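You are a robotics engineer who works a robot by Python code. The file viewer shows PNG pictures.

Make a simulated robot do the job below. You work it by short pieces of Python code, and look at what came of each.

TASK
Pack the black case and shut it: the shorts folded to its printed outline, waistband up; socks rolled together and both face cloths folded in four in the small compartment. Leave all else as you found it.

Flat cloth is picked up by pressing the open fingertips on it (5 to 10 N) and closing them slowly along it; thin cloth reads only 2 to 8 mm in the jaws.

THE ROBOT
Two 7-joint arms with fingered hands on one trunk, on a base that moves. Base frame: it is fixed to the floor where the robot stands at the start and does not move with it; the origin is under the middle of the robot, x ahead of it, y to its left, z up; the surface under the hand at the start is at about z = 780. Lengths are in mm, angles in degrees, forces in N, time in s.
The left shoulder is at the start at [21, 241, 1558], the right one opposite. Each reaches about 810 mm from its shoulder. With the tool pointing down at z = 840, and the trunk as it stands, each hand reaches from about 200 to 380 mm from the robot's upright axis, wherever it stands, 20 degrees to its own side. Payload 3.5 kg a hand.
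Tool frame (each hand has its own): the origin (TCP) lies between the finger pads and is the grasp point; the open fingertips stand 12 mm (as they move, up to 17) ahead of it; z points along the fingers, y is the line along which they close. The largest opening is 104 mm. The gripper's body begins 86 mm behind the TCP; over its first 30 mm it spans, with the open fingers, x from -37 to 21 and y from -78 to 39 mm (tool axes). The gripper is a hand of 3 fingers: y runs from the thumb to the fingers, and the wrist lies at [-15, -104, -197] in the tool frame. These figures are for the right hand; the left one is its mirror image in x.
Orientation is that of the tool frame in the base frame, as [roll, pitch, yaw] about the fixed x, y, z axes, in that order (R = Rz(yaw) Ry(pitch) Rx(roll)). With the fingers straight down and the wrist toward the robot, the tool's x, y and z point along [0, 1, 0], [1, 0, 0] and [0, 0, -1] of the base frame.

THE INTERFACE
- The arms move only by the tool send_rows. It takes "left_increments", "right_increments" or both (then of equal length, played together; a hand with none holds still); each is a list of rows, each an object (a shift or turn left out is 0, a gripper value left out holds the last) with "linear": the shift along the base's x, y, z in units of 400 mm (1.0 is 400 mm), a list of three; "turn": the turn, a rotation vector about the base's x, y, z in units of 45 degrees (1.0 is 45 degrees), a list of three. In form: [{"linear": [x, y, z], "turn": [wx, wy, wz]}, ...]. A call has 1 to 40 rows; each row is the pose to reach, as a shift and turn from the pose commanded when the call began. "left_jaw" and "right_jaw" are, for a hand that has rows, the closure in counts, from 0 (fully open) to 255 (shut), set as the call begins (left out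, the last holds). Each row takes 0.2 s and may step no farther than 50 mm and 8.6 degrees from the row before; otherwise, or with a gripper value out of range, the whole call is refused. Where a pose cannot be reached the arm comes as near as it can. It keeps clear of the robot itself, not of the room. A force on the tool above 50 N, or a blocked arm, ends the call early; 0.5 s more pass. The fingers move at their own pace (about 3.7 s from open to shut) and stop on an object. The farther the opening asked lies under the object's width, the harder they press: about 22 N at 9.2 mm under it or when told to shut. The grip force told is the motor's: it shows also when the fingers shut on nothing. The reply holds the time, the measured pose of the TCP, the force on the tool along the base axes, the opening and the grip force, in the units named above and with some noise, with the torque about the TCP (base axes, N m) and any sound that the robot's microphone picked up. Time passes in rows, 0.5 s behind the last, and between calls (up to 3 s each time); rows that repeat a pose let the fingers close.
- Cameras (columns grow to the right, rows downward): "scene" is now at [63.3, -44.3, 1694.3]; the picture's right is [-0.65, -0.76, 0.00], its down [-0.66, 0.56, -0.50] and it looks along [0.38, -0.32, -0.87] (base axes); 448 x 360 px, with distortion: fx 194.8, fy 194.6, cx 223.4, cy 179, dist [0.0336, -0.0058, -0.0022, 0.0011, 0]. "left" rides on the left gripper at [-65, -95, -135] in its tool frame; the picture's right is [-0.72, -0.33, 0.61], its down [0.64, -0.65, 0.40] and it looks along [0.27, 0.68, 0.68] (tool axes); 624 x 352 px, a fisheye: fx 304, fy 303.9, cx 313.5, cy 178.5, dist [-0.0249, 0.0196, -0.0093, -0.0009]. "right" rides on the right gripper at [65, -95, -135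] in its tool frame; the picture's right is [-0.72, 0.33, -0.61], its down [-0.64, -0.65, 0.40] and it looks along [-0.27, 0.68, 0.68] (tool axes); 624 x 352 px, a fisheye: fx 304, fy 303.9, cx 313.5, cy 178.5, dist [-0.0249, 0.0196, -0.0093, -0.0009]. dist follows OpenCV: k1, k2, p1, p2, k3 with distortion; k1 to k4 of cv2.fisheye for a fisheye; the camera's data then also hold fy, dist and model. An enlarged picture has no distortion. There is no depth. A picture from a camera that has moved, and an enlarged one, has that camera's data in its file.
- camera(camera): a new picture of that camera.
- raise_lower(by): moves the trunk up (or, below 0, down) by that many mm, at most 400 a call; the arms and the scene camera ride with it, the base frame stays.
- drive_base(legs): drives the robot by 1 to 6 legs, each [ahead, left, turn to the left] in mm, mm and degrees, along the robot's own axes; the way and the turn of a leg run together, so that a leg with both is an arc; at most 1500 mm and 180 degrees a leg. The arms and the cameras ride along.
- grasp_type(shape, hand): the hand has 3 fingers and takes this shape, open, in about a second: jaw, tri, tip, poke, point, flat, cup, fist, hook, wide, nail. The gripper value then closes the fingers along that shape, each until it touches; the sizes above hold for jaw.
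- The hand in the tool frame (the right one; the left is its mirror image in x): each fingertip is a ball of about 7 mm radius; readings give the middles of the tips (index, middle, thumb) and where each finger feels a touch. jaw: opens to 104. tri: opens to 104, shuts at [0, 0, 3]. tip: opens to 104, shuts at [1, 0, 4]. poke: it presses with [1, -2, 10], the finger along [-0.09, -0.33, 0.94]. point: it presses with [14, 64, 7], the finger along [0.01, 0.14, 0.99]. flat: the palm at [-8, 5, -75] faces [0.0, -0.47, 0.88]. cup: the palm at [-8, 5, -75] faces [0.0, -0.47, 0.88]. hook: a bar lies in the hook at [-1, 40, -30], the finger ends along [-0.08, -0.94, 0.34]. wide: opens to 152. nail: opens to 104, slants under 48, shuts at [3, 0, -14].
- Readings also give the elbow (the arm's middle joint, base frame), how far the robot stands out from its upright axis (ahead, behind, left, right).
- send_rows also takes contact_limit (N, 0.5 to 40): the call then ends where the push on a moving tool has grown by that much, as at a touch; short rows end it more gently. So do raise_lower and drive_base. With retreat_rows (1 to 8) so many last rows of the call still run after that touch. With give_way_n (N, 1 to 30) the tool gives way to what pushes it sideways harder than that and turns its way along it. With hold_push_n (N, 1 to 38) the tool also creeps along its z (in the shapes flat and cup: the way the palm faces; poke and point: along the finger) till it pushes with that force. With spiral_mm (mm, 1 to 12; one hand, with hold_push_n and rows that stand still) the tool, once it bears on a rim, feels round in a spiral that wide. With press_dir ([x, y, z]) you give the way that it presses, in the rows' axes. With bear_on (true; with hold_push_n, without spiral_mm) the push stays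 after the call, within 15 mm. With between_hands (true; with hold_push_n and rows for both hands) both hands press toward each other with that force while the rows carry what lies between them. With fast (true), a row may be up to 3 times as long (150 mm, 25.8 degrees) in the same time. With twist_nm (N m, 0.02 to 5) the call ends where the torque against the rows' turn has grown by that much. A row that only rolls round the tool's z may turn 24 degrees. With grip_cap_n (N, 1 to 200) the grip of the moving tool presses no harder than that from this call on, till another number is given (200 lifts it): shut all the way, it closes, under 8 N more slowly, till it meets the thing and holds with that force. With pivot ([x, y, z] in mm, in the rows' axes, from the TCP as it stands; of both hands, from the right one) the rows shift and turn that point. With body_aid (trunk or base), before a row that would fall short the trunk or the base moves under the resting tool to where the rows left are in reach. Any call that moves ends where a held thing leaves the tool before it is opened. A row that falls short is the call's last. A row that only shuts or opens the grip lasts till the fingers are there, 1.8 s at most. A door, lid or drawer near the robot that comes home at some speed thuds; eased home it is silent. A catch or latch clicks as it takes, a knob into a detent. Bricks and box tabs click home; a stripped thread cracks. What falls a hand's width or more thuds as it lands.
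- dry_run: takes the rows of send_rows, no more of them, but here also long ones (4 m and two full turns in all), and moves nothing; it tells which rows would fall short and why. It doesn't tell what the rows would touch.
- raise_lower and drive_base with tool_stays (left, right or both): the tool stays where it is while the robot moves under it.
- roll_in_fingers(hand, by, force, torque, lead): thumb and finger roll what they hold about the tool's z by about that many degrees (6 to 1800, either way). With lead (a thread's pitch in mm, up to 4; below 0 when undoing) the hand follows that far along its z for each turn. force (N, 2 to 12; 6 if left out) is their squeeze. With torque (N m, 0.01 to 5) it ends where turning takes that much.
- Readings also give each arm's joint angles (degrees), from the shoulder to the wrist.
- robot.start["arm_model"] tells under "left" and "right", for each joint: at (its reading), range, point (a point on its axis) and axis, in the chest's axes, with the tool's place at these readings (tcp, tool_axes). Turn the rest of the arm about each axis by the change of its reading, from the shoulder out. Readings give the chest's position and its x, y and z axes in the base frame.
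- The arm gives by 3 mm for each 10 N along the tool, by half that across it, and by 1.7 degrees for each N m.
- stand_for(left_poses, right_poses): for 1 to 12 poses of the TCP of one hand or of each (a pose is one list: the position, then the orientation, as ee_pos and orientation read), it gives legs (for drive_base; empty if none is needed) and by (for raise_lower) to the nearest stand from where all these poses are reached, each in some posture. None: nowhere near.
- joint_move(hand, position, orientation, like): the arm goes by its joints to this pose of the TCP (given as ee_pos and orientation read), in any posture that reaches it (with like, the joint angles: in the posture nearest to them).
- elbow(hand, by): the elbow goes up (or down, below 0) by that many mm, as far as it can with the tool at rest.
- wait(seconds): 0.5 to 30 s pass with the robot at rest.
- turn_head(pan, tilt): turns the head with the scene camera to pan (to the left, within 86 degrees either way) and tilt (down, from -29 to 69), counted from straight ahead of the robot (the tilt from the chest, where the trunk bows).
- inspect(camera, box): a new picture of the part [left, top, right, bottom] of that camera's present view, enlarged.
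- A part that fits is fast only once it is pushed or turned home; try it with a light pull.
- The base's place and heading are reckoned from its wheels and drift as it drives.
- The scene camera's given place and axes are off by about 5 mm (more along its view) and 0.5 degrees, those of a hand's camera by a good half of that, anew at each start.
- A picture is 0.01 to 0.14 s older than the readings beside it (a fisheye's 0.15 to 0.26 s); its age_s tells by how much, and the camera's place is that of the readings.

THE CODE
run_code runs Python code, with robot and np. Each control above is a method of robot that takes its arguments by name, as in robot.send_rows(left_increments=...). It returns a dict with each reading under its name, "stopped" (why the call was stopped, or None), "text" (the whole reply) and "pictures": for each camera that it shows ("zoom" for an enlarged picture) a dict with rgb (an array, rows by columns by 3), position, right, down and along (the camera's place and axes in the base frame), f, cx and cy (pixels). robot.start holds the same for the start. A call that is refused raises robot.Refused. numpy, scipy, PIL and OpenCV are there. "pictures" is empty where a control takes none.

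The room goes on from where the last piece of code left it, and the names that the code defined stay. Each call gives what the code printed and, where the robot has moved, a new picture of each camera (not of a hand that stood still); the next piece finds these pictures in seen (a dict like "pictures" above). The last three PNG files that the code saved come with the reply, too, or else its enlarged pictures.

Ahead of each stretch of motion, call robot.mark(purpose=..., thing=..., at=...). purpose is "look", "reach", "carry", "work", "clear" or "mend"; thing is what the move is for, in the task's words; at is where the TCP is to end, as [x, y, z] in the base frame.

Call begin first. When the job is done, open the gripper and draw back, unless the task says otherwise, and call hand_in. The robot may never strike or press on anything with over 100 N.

Request:
begin()

```text
The code runs in /workdir/runs/start0.
clock: 0.0
left_ee_pos: [283.6, -19.6, 1105.2]
left_orientation: [179.9, -0.1, 90.0]
left_wrist_force: [0.0, 0.0, 0.0]
left_wrist_torque: [0.0, 0.0, 0.0]
left_finger_gap: 103.5
left_grasp_force: 0.1
left_shape: jaw
left_fingertips: [[-6.0, 58.3, 2.6], [11.2, 58.3, 4.5], [0.5, -58.7, 2.0]]
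left_joint angles: [10.9, 8.2, -69.2, 108.0, -21.7, -90.7, 67.5]
left_elbow: [87.0, 257.0, 1263.0]
right_ee_pos: [329.6, -311.0, 1071.1]
right_orientation: [-180.0, 0.0, 90.0]
right_wrist_force: [0.0, 0.0, 0.0]
right_wrist_torque: [0.0, 0.0, 0.0]
right_finger_gap: 103.5
right_grasp_force: 0.2
right_shape: jaw
right_fingertips: [[6.5, 56.9, 3.0], [-11.1, 58.7, 4.0], [0.4, -58.7, 2.1]]
right_joint angles: [-20.7, 29.2, -4.2, 114.0, 14.3, -53.2, 18.7]
right_elbow: [-46.0, -386.0, 1300.0]
trunk travel left (down, up): [-652.0, 102.0]
robot x, y, heading: [0.4, -0.8, 0.1]
stands out: [410.0, 240.0, 320.0, 450.0]
chest position: [0.8, 0.0, 1557.7]
chest axes: [[1.0, 0.0, -0.0022], [0.0, 1.0, 0.0], [0.0022, 0.0, 1.0]]
head pan, tilt: [-40.3, 59.9]
at 0 s; pictures: scene, right, left
```

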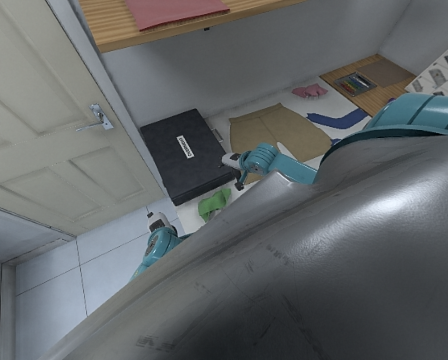

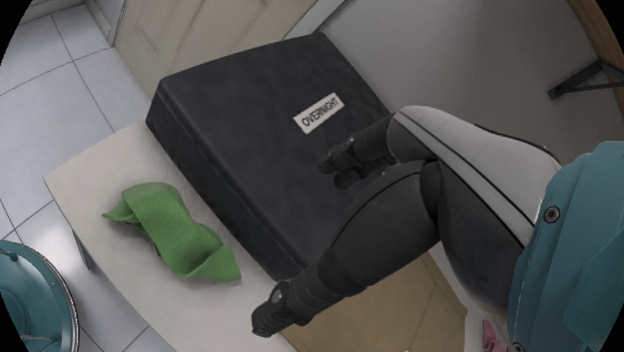

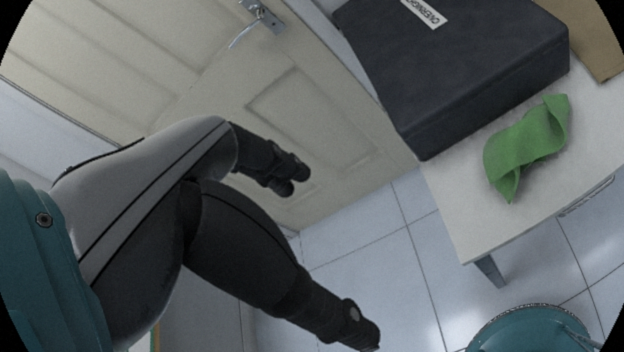

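```python
import json, os
print(robot.start.keys())
print(robot.start['arm_model'])
for k,p in robot.start['pictures'].items():
    print(k,{a:(b if a!='rgb' else b.shape) for a,b in p.items()})
print([m for m in dir(robot) if not m.startswith('_')])
r=robot.inspect(camera='scene',box=[120,70,280,230])
r=robot.inspect(camera='scene',box=[220,50,400,200])
r=robot.inspect(camera='scene',box=[330,20,448,130])
print(r['text'])
print(os.listdir('.'))
```

```text
dict_keys(['stopped', 'text', 'clock', 'left_ee_pos', 'left_orientation', 'left_wrist_force', 'left_wrist_torque', 'left_finger_gap', 'left_grasp_force', 'left_shape', 'left_fingertips', 'left_joint angles', 'left_elbow', 'right_ee_pos', 'right_orientation', 'right_wrist_force', 'right_wrist_torque', 'right_finger_gap', 'right_grasp_force', 'right_shape', 'right_fingertips', 'right_joint angles', 'right_elbow', 'trunk travel left (down, up)', 'robot x, y, heading', 'stands out', 'chest position', 'chest axes', 'head pan, tilt', 'pictures', 'arm_model'])
{'left': {'at': [10.92, 8.17, -69.2, 108.03, -21.69, -90.74, 67.51], 'range': [[-66.0, 170.0], [-23.0, 147.0], [-147.0, 147.0], [2.0, 144.0], [-164.0, 164.0], [-115.0, 115.0], [-172.0, 172.0]], 'point': [[20.0, 173.5, 0.0], [20.0, 240.5, 0.0], [37.0, 253.4, -87.9], [87.3, 256.8, -295.0], [122.2, 170.1, -300.6], [178.5, -4.8, -255.0], [211.8, -4.7, -298.8]], 'axis': [[0.0, -1.0, 0.0], [0.9819, 0.0, 0.1894], [-0.1875, -0.1421, 0.9719], [-0.9084, -0.3515, -0.2266], [-0.2974, 0.9239, -0.2407], [-0.7354, -0.3825, -0.5593], [-0.605, -0.0012, 0.7962]], 'slides': [False, False, False, False, False, False, False], 'tcp': [283.8, -19.6, -451.9], 'tool_axes': [[-0.0007, 1.0, 0.001], [1.0, 0.0007, 0.004], [0.004, 0.001, -1.0]]}, 'right': {'at': [-20.69, 29.18, -4.22, 114.04, 14.25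, -53.23, 18.68], 'range': [[-66.0, 170.0], [-23.0, 147.0], [-147.0, 147.0], [2.0, 144.0], [-164.0, 164.0], [-115.0, 115.0], [-172.0, 172.0]], 'point': [[20.0, -173.5, 0.0], [20.0, -240.5, 0.0], [-7.9, -284.6, -73.9], [-46.6, -385.7, -257.4], [42.2, -374.9, -285.1], [225.1, -326.1, -288.8], [258.3, -326.1, -332.7]], 'axis': [[0.0, -1.0, 0.0], [-0.9355, 0.0, 0.3532], [-0.3084, -0.4876, -0.8168], [0.2406, -0.8707, 0.4289], [0.9661, 0.2573, -0.0196], [0.2561, -0.9471, 0.1934], [0.6033, 0.0003, -0.7975]], 'slides': [False, False, False, False, False, False, False], 'tcp': [329.9, -311.0, -485.9], 'tool_axes': [[-0.0008, 1.0, -0.0002], [1.0, 0.0008, 0.0019], [0.0019, -0.0002, -1.0]]}}
scene {'position': array([  63.3,  -44.3, 1694.3]), 'right': array([-0.6469, -0.7626,  0.    ]), 'down': array([-0.66  ,  0.5599, -0.5009]), 'along': array([ 0.382 , -0.3241, -0.8655]), 'f': 194.8, 'cx': 223.4, 'cy': 179.0, 'fy': 194.6, 'dist': array([ 0.0336, -0.0058, -0.0022,  0.0011,  0.    ]), 'model': 'radial', 'age_s': 0.035, 'rgb': (360, 448, 3)}
right {'position': array([ 234.6, -247.1, 1205.7]), 'right': array([ 0.3265, -0.7191,  0.6134]), 'down': array([-0.6525, -0.641 , -0.4042]), 'along': array([ 0.6838, -0.2682, -0.6786]), 'f': 304.0, 'cx': 313.5, 'cy': 178.5, 'fy': 303.9, 'dist': array([-0.0249,  0.0196, -0.0093, -0.0009]), 'model': 'fisheye', 'age_s': 0.238, 'rgb': (352, 624, 3)}
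left {'position': array([ 188.8,  -85.4, 1239.6]), 'right': array([-0.3244, -0.7186, -0.6151]), 'down': array([-0.6523,  0.6409, -0.4047]), 'along': array([ 0.6851,  0.2699, -0.6766]), 'f': 304.0, 'cx': 313.5, 'cy': 178.5, 'fy': 303.9, 'dist': array([-0.0249,  0.0196, -0.0093, -0.0009]), 'model': 'fisheye', 'age_s': 0.229, 'rgb': (352, 624, 3)}
['Refused', 'start']
3.34 times; it has an f, cx and cy of its own
['now.json', '.link', '.new', '.mark', '.shown', 'printed.txt', 'pics']
at 0 s; pictures: 002_zoom.png, 003_zoom.png, 004_zoom.png
```

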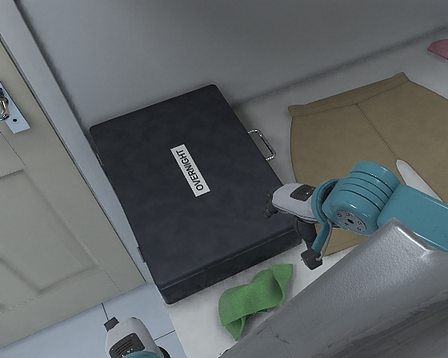

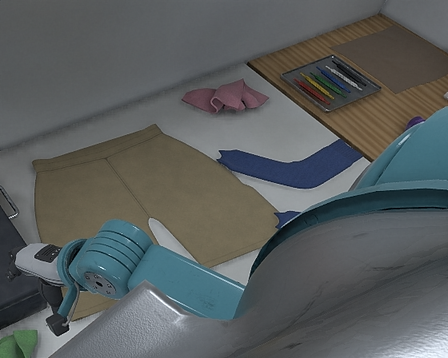

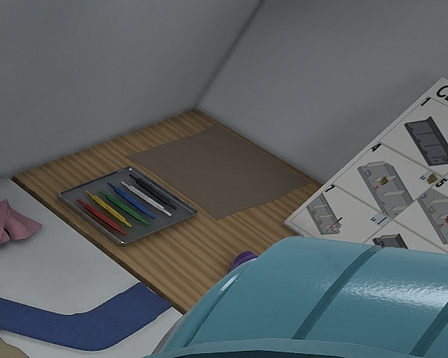

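```python
helpers = r'''
import numpy as np, cv2
from PIL import Image, ImageDraw
from scipy.spatial.transform import Rotation as Rot
np.set_printoptions(precision=1, suppress=True, linewidth=200)
def camR(p): return np.array([p['right'],p['down'],p['along']],float)
def Kmat(p): return np.array([[p['f'],0,p['cx']],[0,p.get('fy',p['f']) or p['f'],p['cy']],[0,0,1.]])
def ray(p,u,v):
    pt=np.array([[[u,v]]],float); m=p.get('model'); d=p.get('dist')
    if m=='fisheye': n=cv2.fisheye.undistortPoints(pt,Kmat(p),np.array(d,float))[0,0]
    elif d is not None and m: n=cv2.undistortPoints(pt,Kmat(p),np.array(d,float))[0,0]
    else: K=Kmat(p); n=np.array([(u-K[0,2])/K[0,0],(v-K[1,2])/K[1,1]])
    r=camR(p).T@np.array([n[0],n[1],1.]); return r/np.linalg.norm(r)
def onz(p,u,v,z=780):
    r=ray(p,u,v); o=np.array(p['position'],float); return o+r*(z-o[2])/r[2]
def proj(p,P):
    P=np.atleast_2d(np.array(P,float)); c=(P-np.array(p['position']))@camR(p).T
    K=Kmat(p); m=p.get('model'); d=p.get('dist')
    if m=='fisheye':
        rr=np.hypot(c[:,0],c[:,1])+1e-9; th=np.arctan2(rr,c[:,2])
        td=th*(1+d[0]*th**2+d[1]*th**4+d[2]*th**6+d[3]*th**8)
        x=c[:,0]/rr*td; y=c[:,1]/rr*td; bad=th>1.3
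    else:
        x=c[:,0]/c[:,2]; y=c[:,1]/c[:,2]; bad=c[:,2]<=0
        if d is not None and m:
            r2=x*x+y*y; bad=bad|(r2>3); k=1+d[0]*r2+d[1]*r2**2+d[4]*r2**3
            x,y=x*k+2*d[2]*x*y+d[3]*(r2+2*x*x), y*k+d[2]*(r2+2*y*y)+2*d[3]*x*y
    uv=np.stack([K[0,0]*x+K[0,2],K[1,1]*y+K[1,2]],1); uv[bad]=-1e4
    return uv
def tri(obs):
    A=np.zeros((3,3)); b=np.zeros(3); L=[]
    for p,u,v in obs:
        r=ray(p,u,v); o=np.array(p['position'],float); M=np.eye(3)-np.outer(r,r); A+=M; b+=M@o; L.append((M,o))
    X=np.linalg.solve(A,b); return X,[round(float(np.linalg.norm(M@(X-o))),1) for M,o in L]
def ortho(p,z,xr,yr,s=1.0,name=None,grid=50,gain=1.0):
    # picture: up = +x, right = -y
    xs=np.arange(xr[1],xr[0],-1/s); ys=np.arange(yr[1],yr[0],-1/s)
    X,Y=np.meshgrid(xs,ys,indexing='ij'); P=np.stack([X.ravel(),Y.ravel(),np.full(X.size,z)],1)
    uv=proj(p,P).astype(np.float32).reshape(X.shape+(2,))
    im=cv2.remap(np.ascontiguousarray(p['rgb']),uv[...,0],uv[...,1],cv2.INTER_CUBIC)
    if gain!=1: im=(255*(im/255.)**(1/gain)).astype(np.uint8)
    if name is None: return im
    return gridsave(im,xr,yr,s,name,grid)
def gridsave(im,xr,yr,s,name,grid=50):
    I=Image.fromarray(im).convert('RGB'); D=ImageDraw.Draw(I,'RGBA')
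    if grid:
        for x in range(int(np.ceil(xr[0]/grid))*grid,int(xr[1])+1,grid):
            v=(xr[1]-x)*s; D.line([(0,v),(I.width,v)],fill=(0,255,255,60)); D.text((2,v),str(x),fill=(255,255,0,255))
        for y in range(int(np.ceil(yr[0]/grid))*grid,int(yr[1])+1,grid):
            u=(yr[1]-y)*s; D.line([(u,0),(u,I.height)],fill=(0,255,255,60)); D.text((u+1,2),str(y),fill=(255,255,0,255))
    I.save(name); return im
def show(p,name,k=2,gain=1.0,box=None):
    im=p['rgb']
    if gain!=1: im=(255*(im/255.)**(1/gain)).astype(np.uint8)
    I=Image.fromarray(im)
    if box: I=I.crop(box)
    I.resize((int(I.width*k),int(I.height*k)),Image.BICUBIC).save(name)
def zoom(cam,box): return robot.inspect(camera=cam,box=[int(b) for b in box])['pictures']['zoom']
def pic(cam): return robot.camera(camera=cam)['pictures'][cam]
def zoomat(cam,P,half=40,base=None):
    b=base or pic(cam); u,v=proj(b,P)[0]; H,W=b['rgb'].shape[:2]; hw=half*W/H
    u=min(max(u,hw),W-hw); v=min(max(v,half),H-half)
    return zoom(cam,[u-hw,v-half,u+hw,v+half])
def mosaic(cam,z,xr,yr,s=1.0,name='mos.png',n=4,grid=50,gain=1.0,ret=False):
    b=pic(cam); H,W=b['rgb'].shape[:2]
    xs=np.arange(xr[1],xr[0],-1/s); ys=np.arange(yr[1],yr[0],-1/s)
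    X,Y=np.meshgrid(xs,ys,indexing='ij'); P=np.stack([X.ravel(),Y.ravel(),np.full(X.size,z)],1)
    uv=proj(b,P); ok=(uv[:,0]>=0)&(uv[:,0]<W)&(uv[:,1]>=0)&(uv[:,1]<H)
    out=ortho(b,z,xr,yr,s).astype(float); w,h=W/n,H/n
    u0,v0=uv[ok].min(0); u1,v1=uv[ok].max(0); best=np.full(X.shape,-1.); zs=[]
    nu=max(1,int(np.ceil((u1-u0-w)/(w*.8)))+1); nv=max(1,int(np.ceil((v1-v0-h)/(h*.8)))+1)
    for a in np.linspace(u0,max(u0,u1-w),nu):
        for c in np.linspace(v0,max(v0,v1-h),nv):
            a_=min(a,W-w); c_=min(c,H-h)
            if not (ok&(uv[:,0]>a_)&(uv[:,0]<a_+w)&(uv[:,1]>c_)&(uv[:,1]<c_+h)).any(): continue
            zp=zoom(cam,[a_,c_,a_+w,c_+h]); zs.append(zp); zh,zw=zp['rgb'].shape[:2]
            q=proj(zp,P).reshape(X.shape+(2,)); sc=np.minimum(np.minimum(q[...,0],zw-1-q[...,0]),np.minimum(q[...,1],zh-1-q[...,1]))
            im=ortho(zp,z,xr,yr,s); m=(sc>best)&(sc>1); out[m]=im[m]; best[m]=sc[m]
    out=(255*(out/255.)**(1/gain)).astype(np.uint8)
    gridsave(out,xr,yr,s,name,grid)
    return (out,zs) if ret else out
'''
open('helpers.py','w').write(helpers); exec(helpers)
S0=robot.start['pictures']
m=mosaic('scene',780,(100,900),(-1100,300),0.9,'mos.png',gain=1.3)
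ortho(S0['right'],780,(100,900),(-600,300),1,'r.png',gain=1.3)
ortho(S0['left'],780,(100,900),(-600,300),1,'l.png',gain=1.3)
```

```text
at 0 s; pictures: mos.png, r.png, l.png
```

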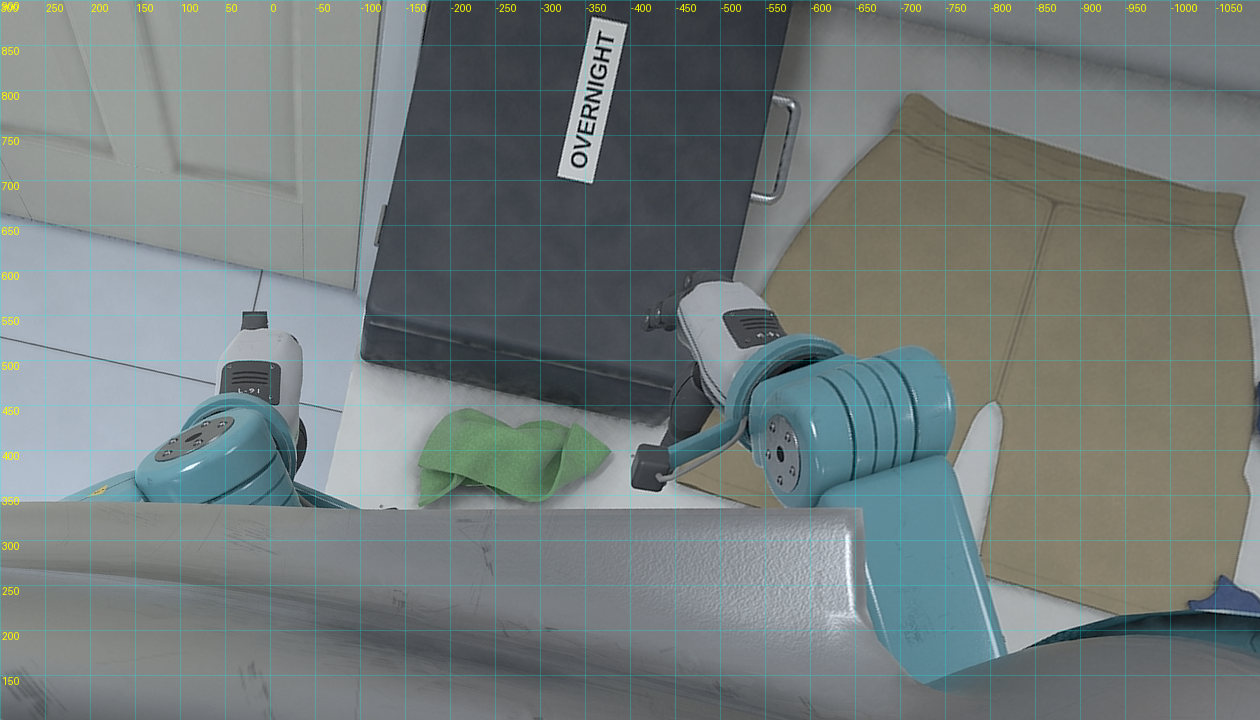

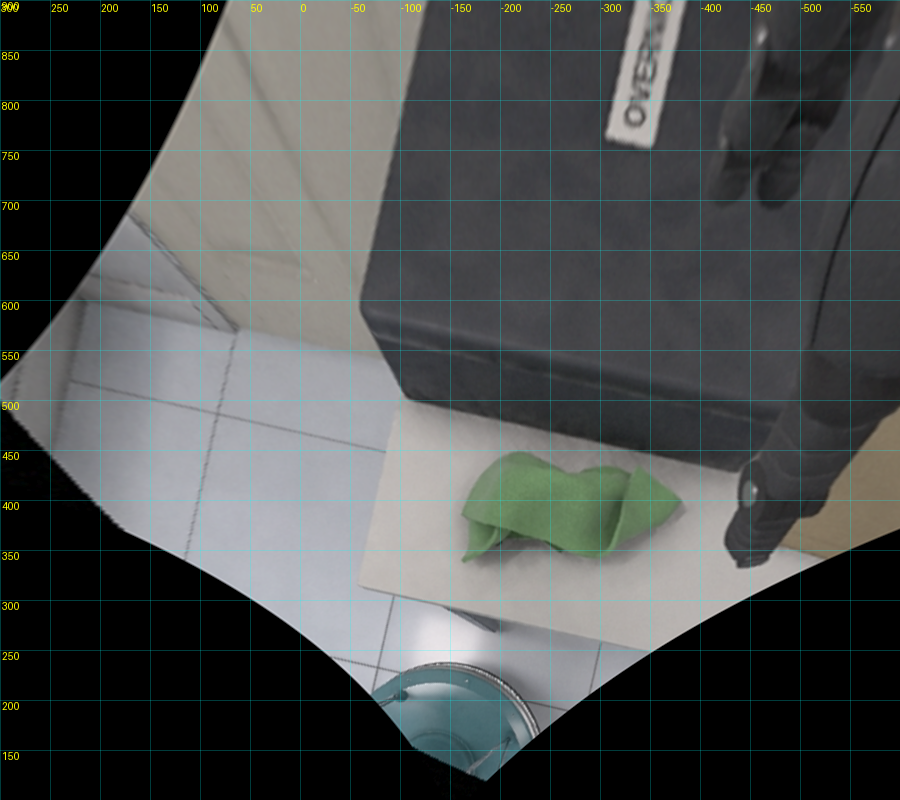

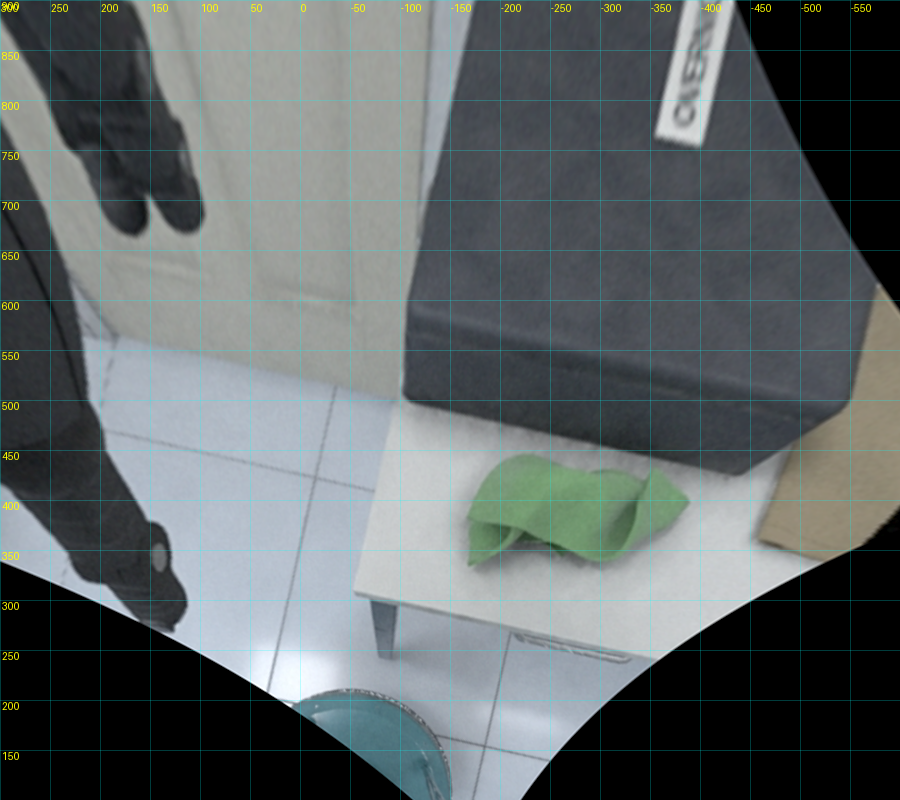

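```python
m=mosaic('scene',780,(-100,1200),(-1900,0),0.7,'mos.png',gain=1.3,grid=100)
z1=zoom('scene',[185,100,245,160]); show(z1,'a.png',2,1.5)
z2=zoom('scene',[60,0,320,100]); show(z2,'b.png',2,1.2)
print(z1['rgb'].shape)
```

```text
(358, 448, 3)
at 0 s; pictures: mos.png, a.png, b.png
```

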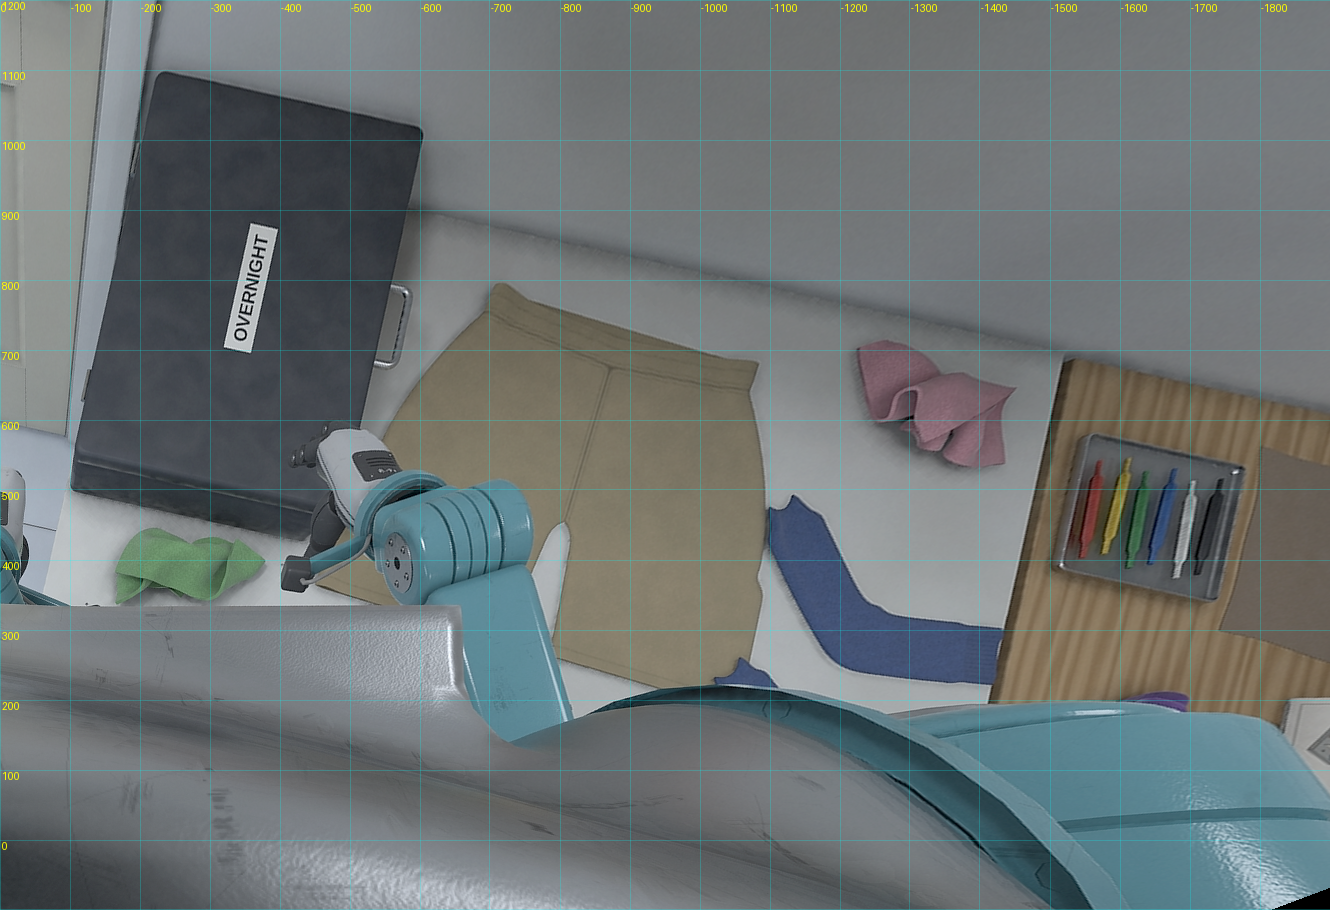

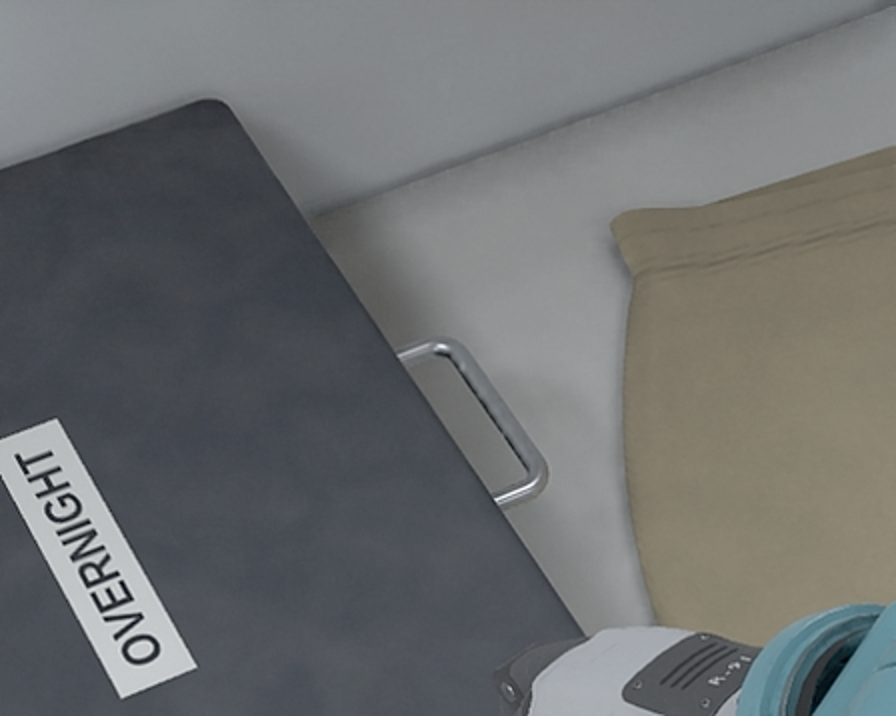

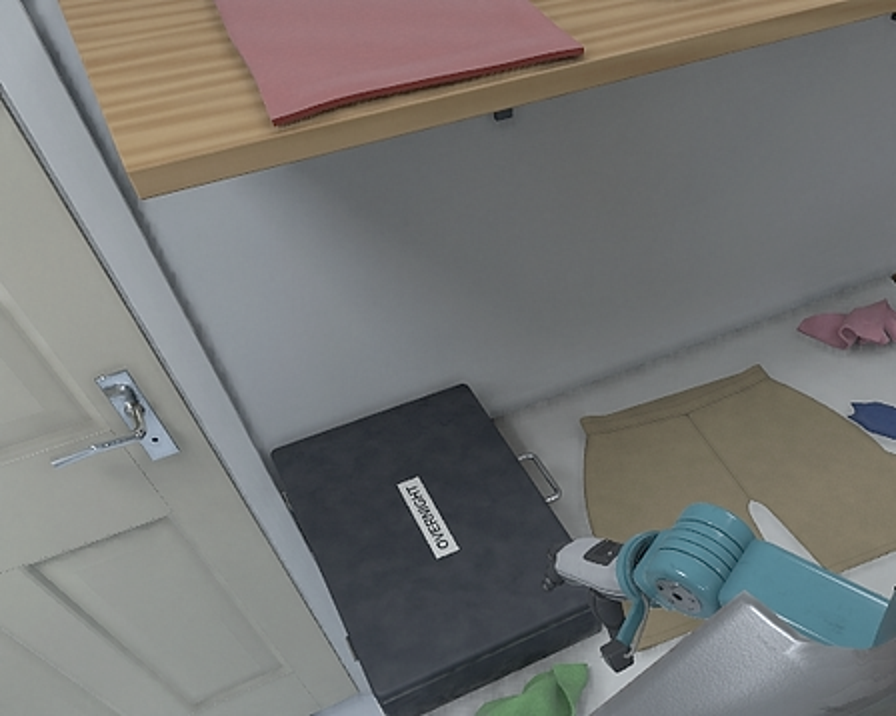

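```python
zr=zoom('right',[130,20,430,300]); show(zr,'a.png',1.6,1.6)
zl=zoom('left',[320,0,600,200]); show(zl,'b.png',1.6,1.6)
zs=zoom('scene',[135,100,255,210]); show(zs,'c.png',2,1.6)
print(zr['rgb'].shape,zl['rgb'].shape,zs['rgb'].shape)
print({k:v for k,v in zr.items() if k!='rgb'})
```

```text
(624, 624, 3) (624, 624, 3) (358, 448, 3)
{'position': array([ 234.6, -247.1, 1205.7]), 'right': array([ 0.3, -0.7,  0.6]), 'down': array([-0.7, -0.6, -0.4]), 'along': array([ 0.7, -0.3, -0.7]), 'f': 502.8, 'cx': 396.5, 'cy': 358.8, 'age_s': 0.238}
at 0 s; pictures: a.png, b.png, c.png
```

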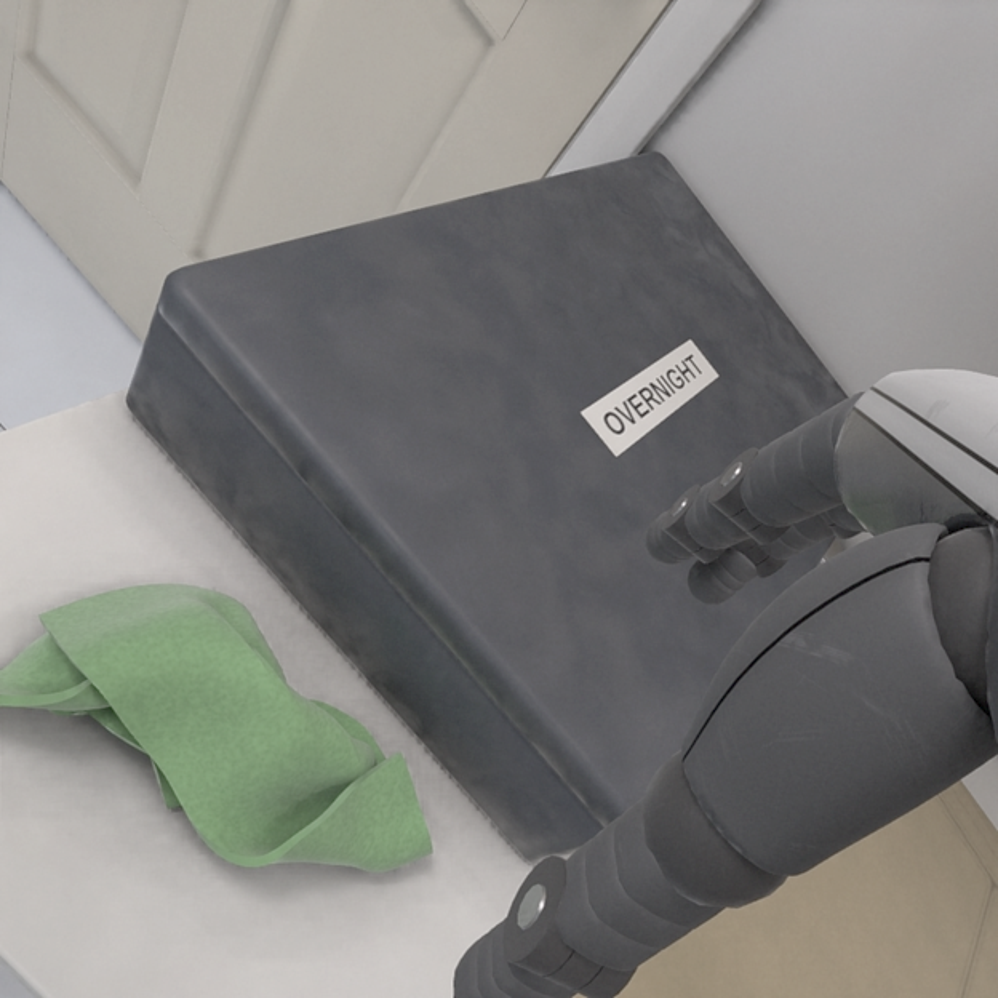

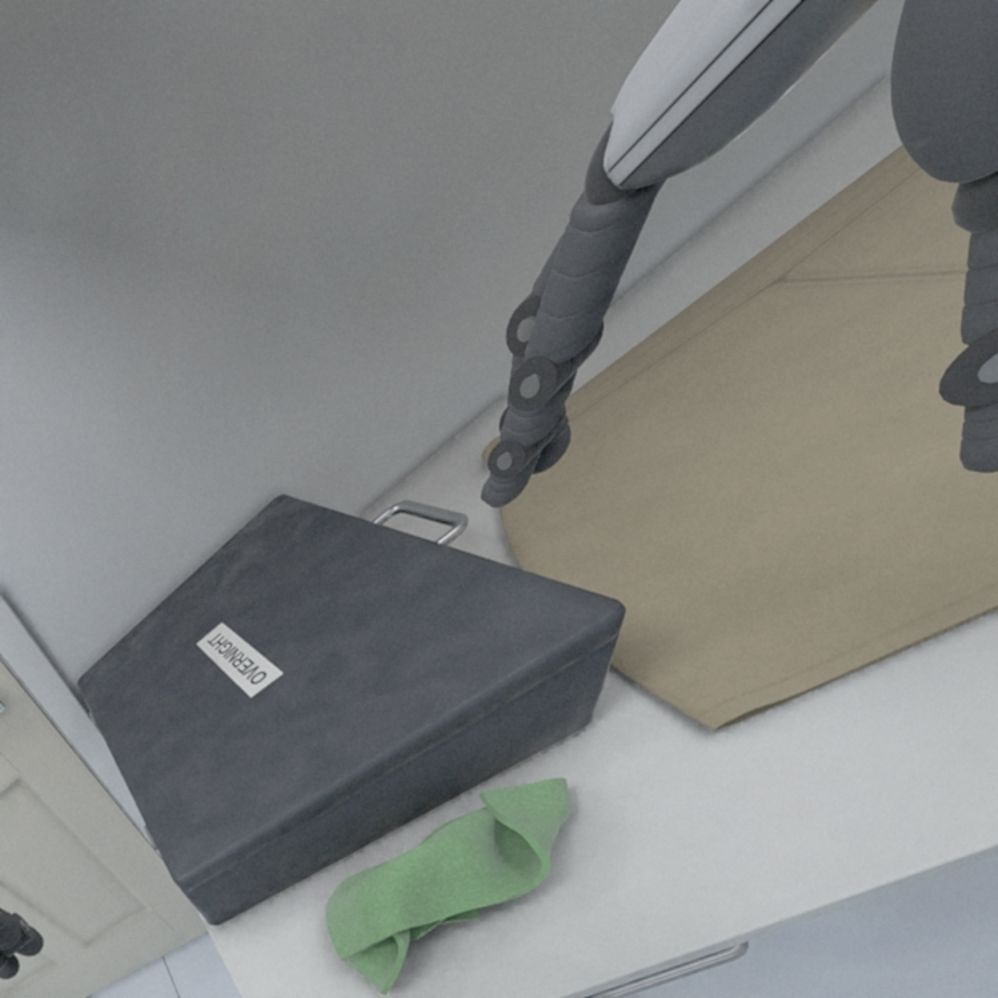

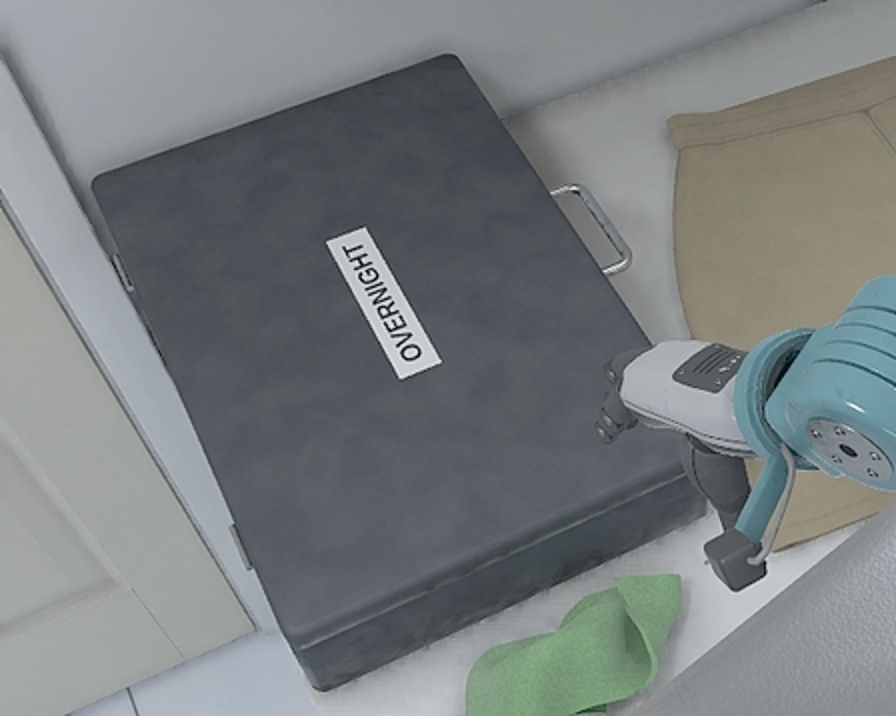

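```python
TH=-12.6
Rt=Rot.from_euler('z',TH,degrees=True).as_matrix()
def T(P): return np.array(P,float)@Rt   # base -> table
def B(P): return np.array(P,float)@Rt.T
def t3(name,r=None,l=None,s=None):
    o=[]
    if r: o.append((zr,r[0]/1.6,r[1]/1.6))
    if l: o.append((zl,l[0]/1.6,l[1]/1.6))
    if s: o.append((zs,s[0]/2,s[1]/2))
    X,e=tri(o); print(name,X,T(X),e)
t3('lab1',(581,411),(250,697),(402,379))
t3('lab2',(615,457),(284,673),(442,363))
t3('lab3',(719,376),(221,623),(365,227))
t3('lab4',(691,339),(196,645),(325,242))
t3('farleft',(655,155),(82,682),(96,178))
t3('farright',None,(282,497),(450,57))
t3('nearleft bottom',(128,408),(214,922),(318,690))
t3('nearright bottom',(535,862),(590,722),(706,512))
t3('handle far',None,(405,507),(577,188))
t3('handle near',None,(462,520),(627,261))
t3('handle root far',None,(378,523),(553,193))
t3('handle root near',None,(443,541),(605,271))
t3('green tip',(431,852),(566,779),(680,574))
t3('green tip2',(401,754),(481,794),(615,579))
t3('shorts corner',None,(714,730),(748,556))
t3('hinge seam near',(160,308),(186,892),(297,648))
t3('waist',None,(778,282),(868,111))
```

```text
lab1 [ 627.3 -290.   889.4] [ 675.5 -146.2  889.4] [2.1, 0.5, 2.5]
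lab2 [ 618.7 -323.9  889. ] [ 674.4 -181.2  889. ] [1.8, 1.9, 3.6]
lab3 [ 776.2 -358.8  888.8] [ 835.8 -180.8  888.8] [2.9, 1.5, 4.0]
lab4 [ 785.8 -324.8  887.4] [ 837.7 -145.6  887.4] [3.1, 1.2, 4.3]
farleft [ 982.1 -213.9  878.7] [1005.1    5.5  878.7] [1.2, 3.2, 2.3]
farright [ 890.1 -534.   892.3] [ 985.2 -327.   892.3] [5.6, 5.6]
nearleft bottom [ 509.7 -105.3  768.3] [520.4   8.4 768.3] [1.6, 3.3, 2.9]
nearright bottom [ 424.2 -434.7  786.3] [ 508.8 -331.7  786.3] [3.0, 3.3, 3.7]
handle far [ 695.6 -525.7  881.7] [ 793.5 -361.3  881.7] [5.9, 5.9]
handle near [ 599.3 -496.4  894.2] [ 693.1 -353.7  894.2] [2.5, 2.5]
handle root far [ 703.4 -504.   884.7] [ 796.4 -338.4  884.7] [4.6, 4.6]
handle root near [ 604.3 -480.   888.9] [ 694.4 -336.6  888.9] [4.8, 4.8]
green tip [ 388.4 -372.9  803.7] [ 460.4 -279.2  803.7] [1.7, 3.3, 2.9]
green tip2 [ 412.5 -327.5  820.6] [ 474.  -229.6  820.6] [2.8, 3.2, 3.8]
shorts corner [ 344.2 -404.   846.4] [ 424.1 -319.1  846.4] [8.4, 8.4]
hinge seam near [ 506.5 -104.2  853.8] [517.    8.8 853.8] [2.1, 0.7, 1.5]
waist [ 660.  -861.8  793.7] [ 832.1 -697.1  793.7] [2.7, 2.7]
at 0 s; pictures: none, as the robot has not moved
```

```python
for z in (865,870,875,880,885):
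    print(z,[T(onz(zs,a/2,b/2,z)) for a,b in [(577,188),(627,261),(553,193),(605,271)]])
zr2=zoom('right',[450,0,624,174]); show(zr2,'a.png',1.4,1.6)
zl2=zoom('left',[150,0,400,150]); show(zl2,'b.png',1.4,1.4)
zs2=zoom('scene',[60,0,240,144]); show(zs2,'c.png',2,1.4)
```

```text
865 [array([ 812.6, -363.6,  865. ]), array([ 717.7, -363.7,  865. ]), array([ 817.1, -342.3,  865. ]), array([ 716.6, -342.2,  865. ])]
870 [array([ 808.2, -361.6,  870. ]), array([ 713.8, -361.7,  870. ]), array([ 812.6, -340.4,  870. ]), array([ 712.7, -340.3,  870. ])]
875 [array([ 803.7, -359.6,  875. ]), array([ 709.9, -359.7,  875. ]), array([ 808.1, -338.5,  875. ]), array([ 708.8, -338.4,  875. ])]
880 [array([ 799.2, -357.6,  880. ]), array([ 706. , -357.7,  880. ]), array([ 803.6, -336.6,  880. ]), array([ 704.9, -336.5,  880. ])]
885 [array([ 794.8, -355.5,  885. ]), array([ 702.1, -355.7,  885. ]), array([ 799.1, -334.7,  885. ]), array([ 701. , -334.6,  885. ])]
at 0 s; pictures: a.png, b.png, c.png
```

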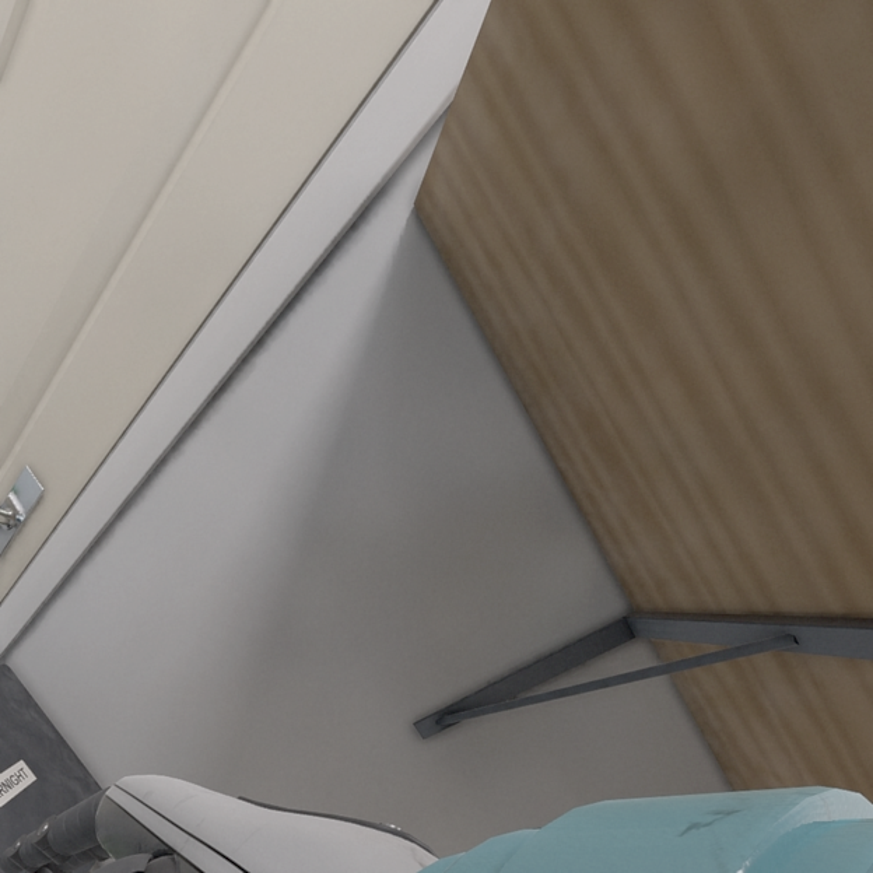

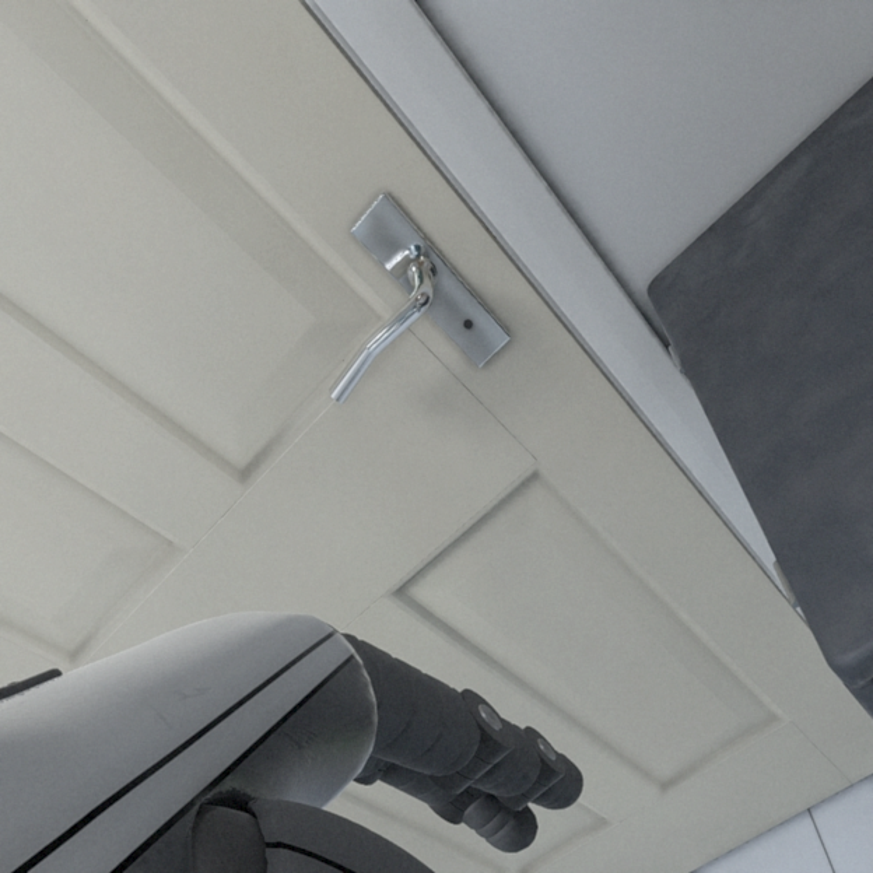

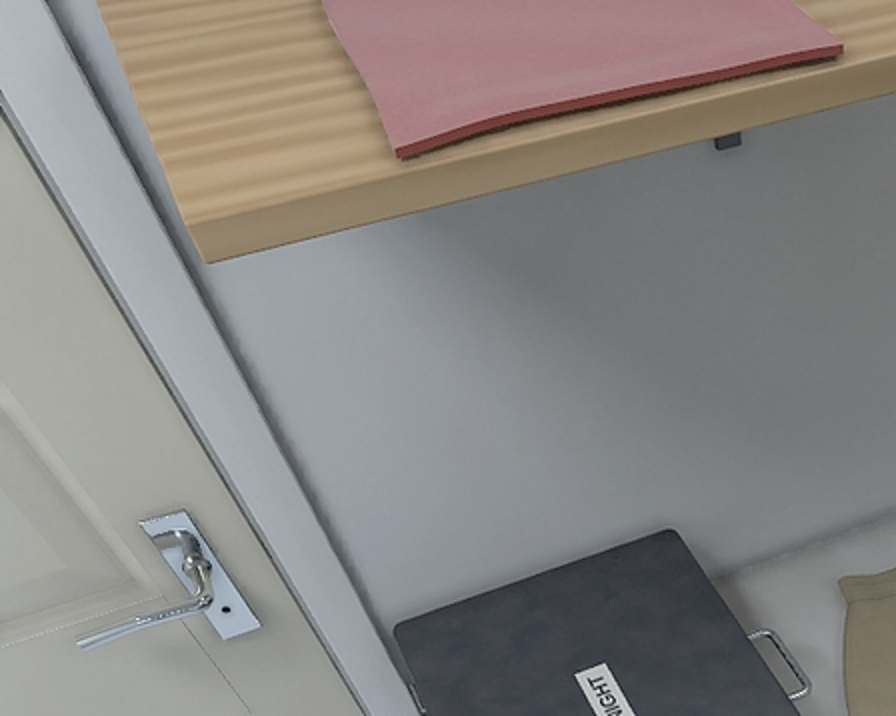

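```python
def onplane(p,u,v,axis,val):
    r=T(ray(p,u,v)); o=T(p['position']); return o+r*(val-o[axis])/r[axis]
X,e=tri([(zr2,420/1.4,730/1.4),(zs2,728/2,148/2)]);print('bracket',T(X),e)
print('shelf back-left under',onplane(zr2,414/1.4,205/1.4,0,1012))
print('bracket top',onplane(zr2,628/1.4,615/1.4,0,1012))
zsh=onplane(zr2,414/1.4,205/1.4,0,1012)[2]
print('shelf front left under',T(onz(zs2,207/2,262/2,zsh)),T(onz(zs2,890/2,100/2,zsh)))
X,e=tri([(zl2,337/1.4,398/1.4),(zs2,80/2,643/2)]);print('door handle',T(X),e)
X,e=tri([(zl2,468/1.4,324/1.4),(zs2,225/2,609/2)]);print('keyhole',T(X),e)
def Rdown(yaw): return Rot.from_euler('xyz',[180,0,90+yaw],degrees=True)
def pose(Pt,R): return list(map(float,B(Pt)))+list(map(float,R.as_euler('xyz',degrees=True)))
for P in ([756,-360,880],[900,-170,800],[600,-170,800],[850,-700,785]):
    r=robot.stand_for(right_poses=[pose(P,Rdown(TH))]); print(P,r['text'])
r=robot.dry_run(right_increments=[{'linear':[0.8,-0.5,-0.45]}]); print(r['text'])
```

```text
bracket [1004.  -437.7 1260.2] [3.0, 3.0]
shelf back-left under [1012.    -9.1 1426.5]
bracket top [1012.  -432.2 1423. ]
shelf front left under [ 662.7   -2.3 1426.5] [ 654.4 -387.  1426.5]
door handle [ 959.6  264.8 1019.5] [1.4, 1.4]
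keyhole [1004.6  149.   970.7] [2.4, 2.4]
[756, -360, 880] legs: [[75.0, 0.0, 0.0]]
by: -500.0
[900, -170, 800] legs: [[300.0, 225.0, 0.0]]
by: -500.0
[600, -170, 800] legs: []
by: -400.0
[850, -700, 785] legs: [[75.0, -525.0, 0.0]]
by: -400.0
right hand would fall short: row 1 (row 1: the arm is stretched; short by 183.0 mm and 0.0 degrees; the last pose is in reach with the trunk moved by -450.0 mm; with body_aid the robot looks for a place from which the rows are in reach)
right fingertips at the last pose, as now bent (base frame): [[708.0, -505.0, 888.0], [709.0, -522.0, 887.0], [591.0, -511.0, 889.0]]
at 0 s; pictures: scene
```

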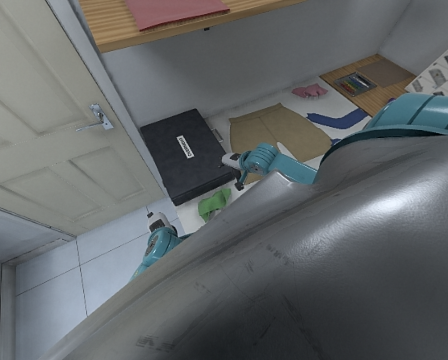

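```python
import time,re
st=robot.start
def probe(x,y,z):
    d=(np.array([x,y,z])-np.array(st['right_ee_pos']))/400
    t=robot.dry_run(right_increments=[{'linear':list(map(float,d))}])['text']
    return t
t0=time.time()
for z in (790,900,1050):
    for x in (500,600,650,700,750,800,850,900,950):
        t=probe(x,-226,z); print(z,x,t.split('\n')[0][40:260])
print(time.time()-t0)
```

```text
790 500 1: the arm is stretched; short by 104.0 mm and 0.0 degrees; the last pose is in reach with the trunk moved by -200.0 mm; with body_aid the robot looks for a place from which the rows are in reach)
790 600 1: the arm is stretched; short by 165.0 mm and 0.0 degrees; the last pose is in reach with the trunk moved by -300.0 mm; with body_aid the robot looks for a place from which the rows are in reach)
790 650 1: the arm is stretched; short by 199.0 mm and 0.0 degrees; the last pose is in reach with the trunk moved by -350.0 mm; with body_aid the robot looks for a place from which the rows are in reach)
790 700 1: the arm is stretched; short by 235.0 mm and 0.0 degrees; the last pose is in reach with the trunk moved by -400.0 mm; with body_aid the robot looks for a place from which the rows are in reach)
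790 750 1: the arm is stretched; short by 273.0 mm and 0.0 degrees; the last pose is in reach with the trunk moved by -500.0 mm; with body_aid the robot looks for a place from which the rows are in reach)
790 800 1: the arm is stretched; short by 313.0 mm and 0.0 degrees; the last pose is in reach with the trunk moved by -600.0 mm; with body_aid the robot looks for a place from which the rows are in reach)
790 850 1: the arm is stretched; short by 354.0 mm and 0.0 degrees; the last pose is in reach with the trunk moved by -600.0 mm; with body_aid the robot looks for a place from which the rows are in reach)
790 900 1: the arm is stretched; short by 395.0 mm and 0.0 degrees; no clear posture reaches the last pose from here; it does with the base 300.0 mm ahead and 0.0 to the left and the trunk moved by -300.0; with body_aid the robo
790 950 1: the arm is stretched; short by 438.0 mm and 0.0 degrees; no clear posture reaches the last pose from here; it does with the base 450.0 mm ahead and 0.0 to the left and the trunk moved by -300.0; with body_aid the robo
900 500 1: the arm is stretched; short by 12.0 mm and 0.0 degrees; the last pose is in reach with the trunk moved by -100.0 mm; with body_aid the robot looks for a place from which the rows are in reach)
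900 600 1: the arm is stretched; short by 84.0 mm and 0.0 degrees; the last pose is in reach with the trunk moved by -200.0 mm; with body_aid the robot looks for a place from which the rows are in reach)
900 650 1: the arm is stretched; short by 123.0 mm and 0.0 degrees; the last pose is in reach with the trunk moved by -300.0 mm; with body_aid the robot looks for a place from which the rows are in reach)
900 700 1: the arm is stretched; short by 164.0 mm and 0.0 degrees; the last pose is in reach with the trunk moved by -350.0 mm; with body_aid the robot looks for a place from which the rows are in reach)
900 750 1: the arm is stretched; short by 207.0 mm and 0.0 degrees; the last pose is in reach with the trunk moved by -500.0 mm; with body_aid the robot looks for a place from which the rows are in reach)
900 800 1: the arm is stretched; short by 250.0 mm and 0.0 degrees; the last pose is in reach with the trunk moved by -500.0 mm; with body_aid the robot looks for a place from which the rows are in reach)
900 850 1: the arm is stretched; short by 294.0 mm and 0.0 degrees; no clear posture reaches the last pose from here; it does with the base 200.0 mm ahead and 0.0 to the left and the trunk moved by -300.0; with body_aid the robo
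900 900 1: the arm is stretched; short by 340.0 mm and 0.0 degrees; no clear posture reaches the last pose from here; it does with the base 300.0 mm ahead and 0.0 to the left and the trunk moved by -300.0; with body_aid the robo
900 950 1: the arm is stretched; short by 386.0 mm and 0.0 degrees; no clear posture reaches the last pose from here; it does with the base 300.0 mm ahead and 0.0 to the left and the trunk moved by -300.0; with body_aid the robo
1050 500 
1050 600 
1050 650 1: the arm is stretched; short by 31.0 mm and 0.0 degrees; the last pose is in reach with the trunk moved by -150.0 mm; with body_aid the robot looks for a place from which the rows are in reach)
1050 700 1: the arm is stretched; short by 81.0 mm and 0.0 degrees; the last pose is in reach with the trunk moved by -200.0 mm; with body_aid the robot looks for a place from which the rows are in reach)
1050 750 1: the arm is stretched; short by 131.0 mm and 0.0 degrees; the last pose is in reach with the trunk moved by -350.0 mm; with body_aid the robot looks for a place from which the rows are in reach)
1050 800 1: the arm is stretched; short by 180.0 mm and 0.0 degrees; no clear posture reaches the last pose from here; it does with the base 200.0 mm ahead and 0.0 to the left and the trunk moved by -150.0; with body_aid the robo
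1050 850 1: the arm is stretched; short by 231.0 mm and 0.0 degrees; no clear posture reaches the last pose from here; it does with the base 200.0 mm ahead and 0.0 to the left and the trunk moved by -150.0; with body_aid the robo
1050 900 1: the arm is stretched; short by 280.0 mm and 0.0 degrees; no clear posture reaches the last pose from here; it does with the base 300.0 mm ahead and 0.0 to the left and the trunk moved by -150.0; with body_aid the robo
1050 950 1: the arm is stretched; short by 330.0 mm and 0.0 degrees; no clear posture reaches the last pose from here; it does with the base 300.0 mm ahead and 0.0 to the left and the trunk moved by -150.0; with body_aid the robo
5.29704475402832
at 0 s; pictures: scene
```

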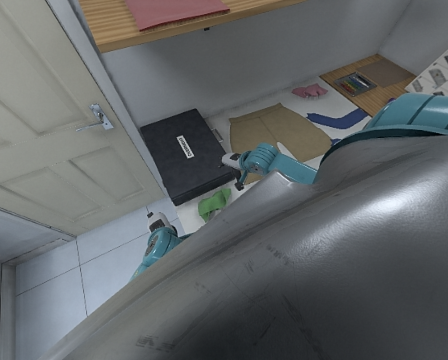

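```python
za=zoom('left',[400,150,624,352]); show(za,'a.png',1.4,1.4)
zb=zoom('right',[0,150,220,352]); show(zb,'b.png',1.4,1.4)
zc=zoom('left',[200,170,420,352]); show(zc,'c.png',1.4,1.4)
```

```text
at 0 s; pictures: a.png, b.png, c.png
```

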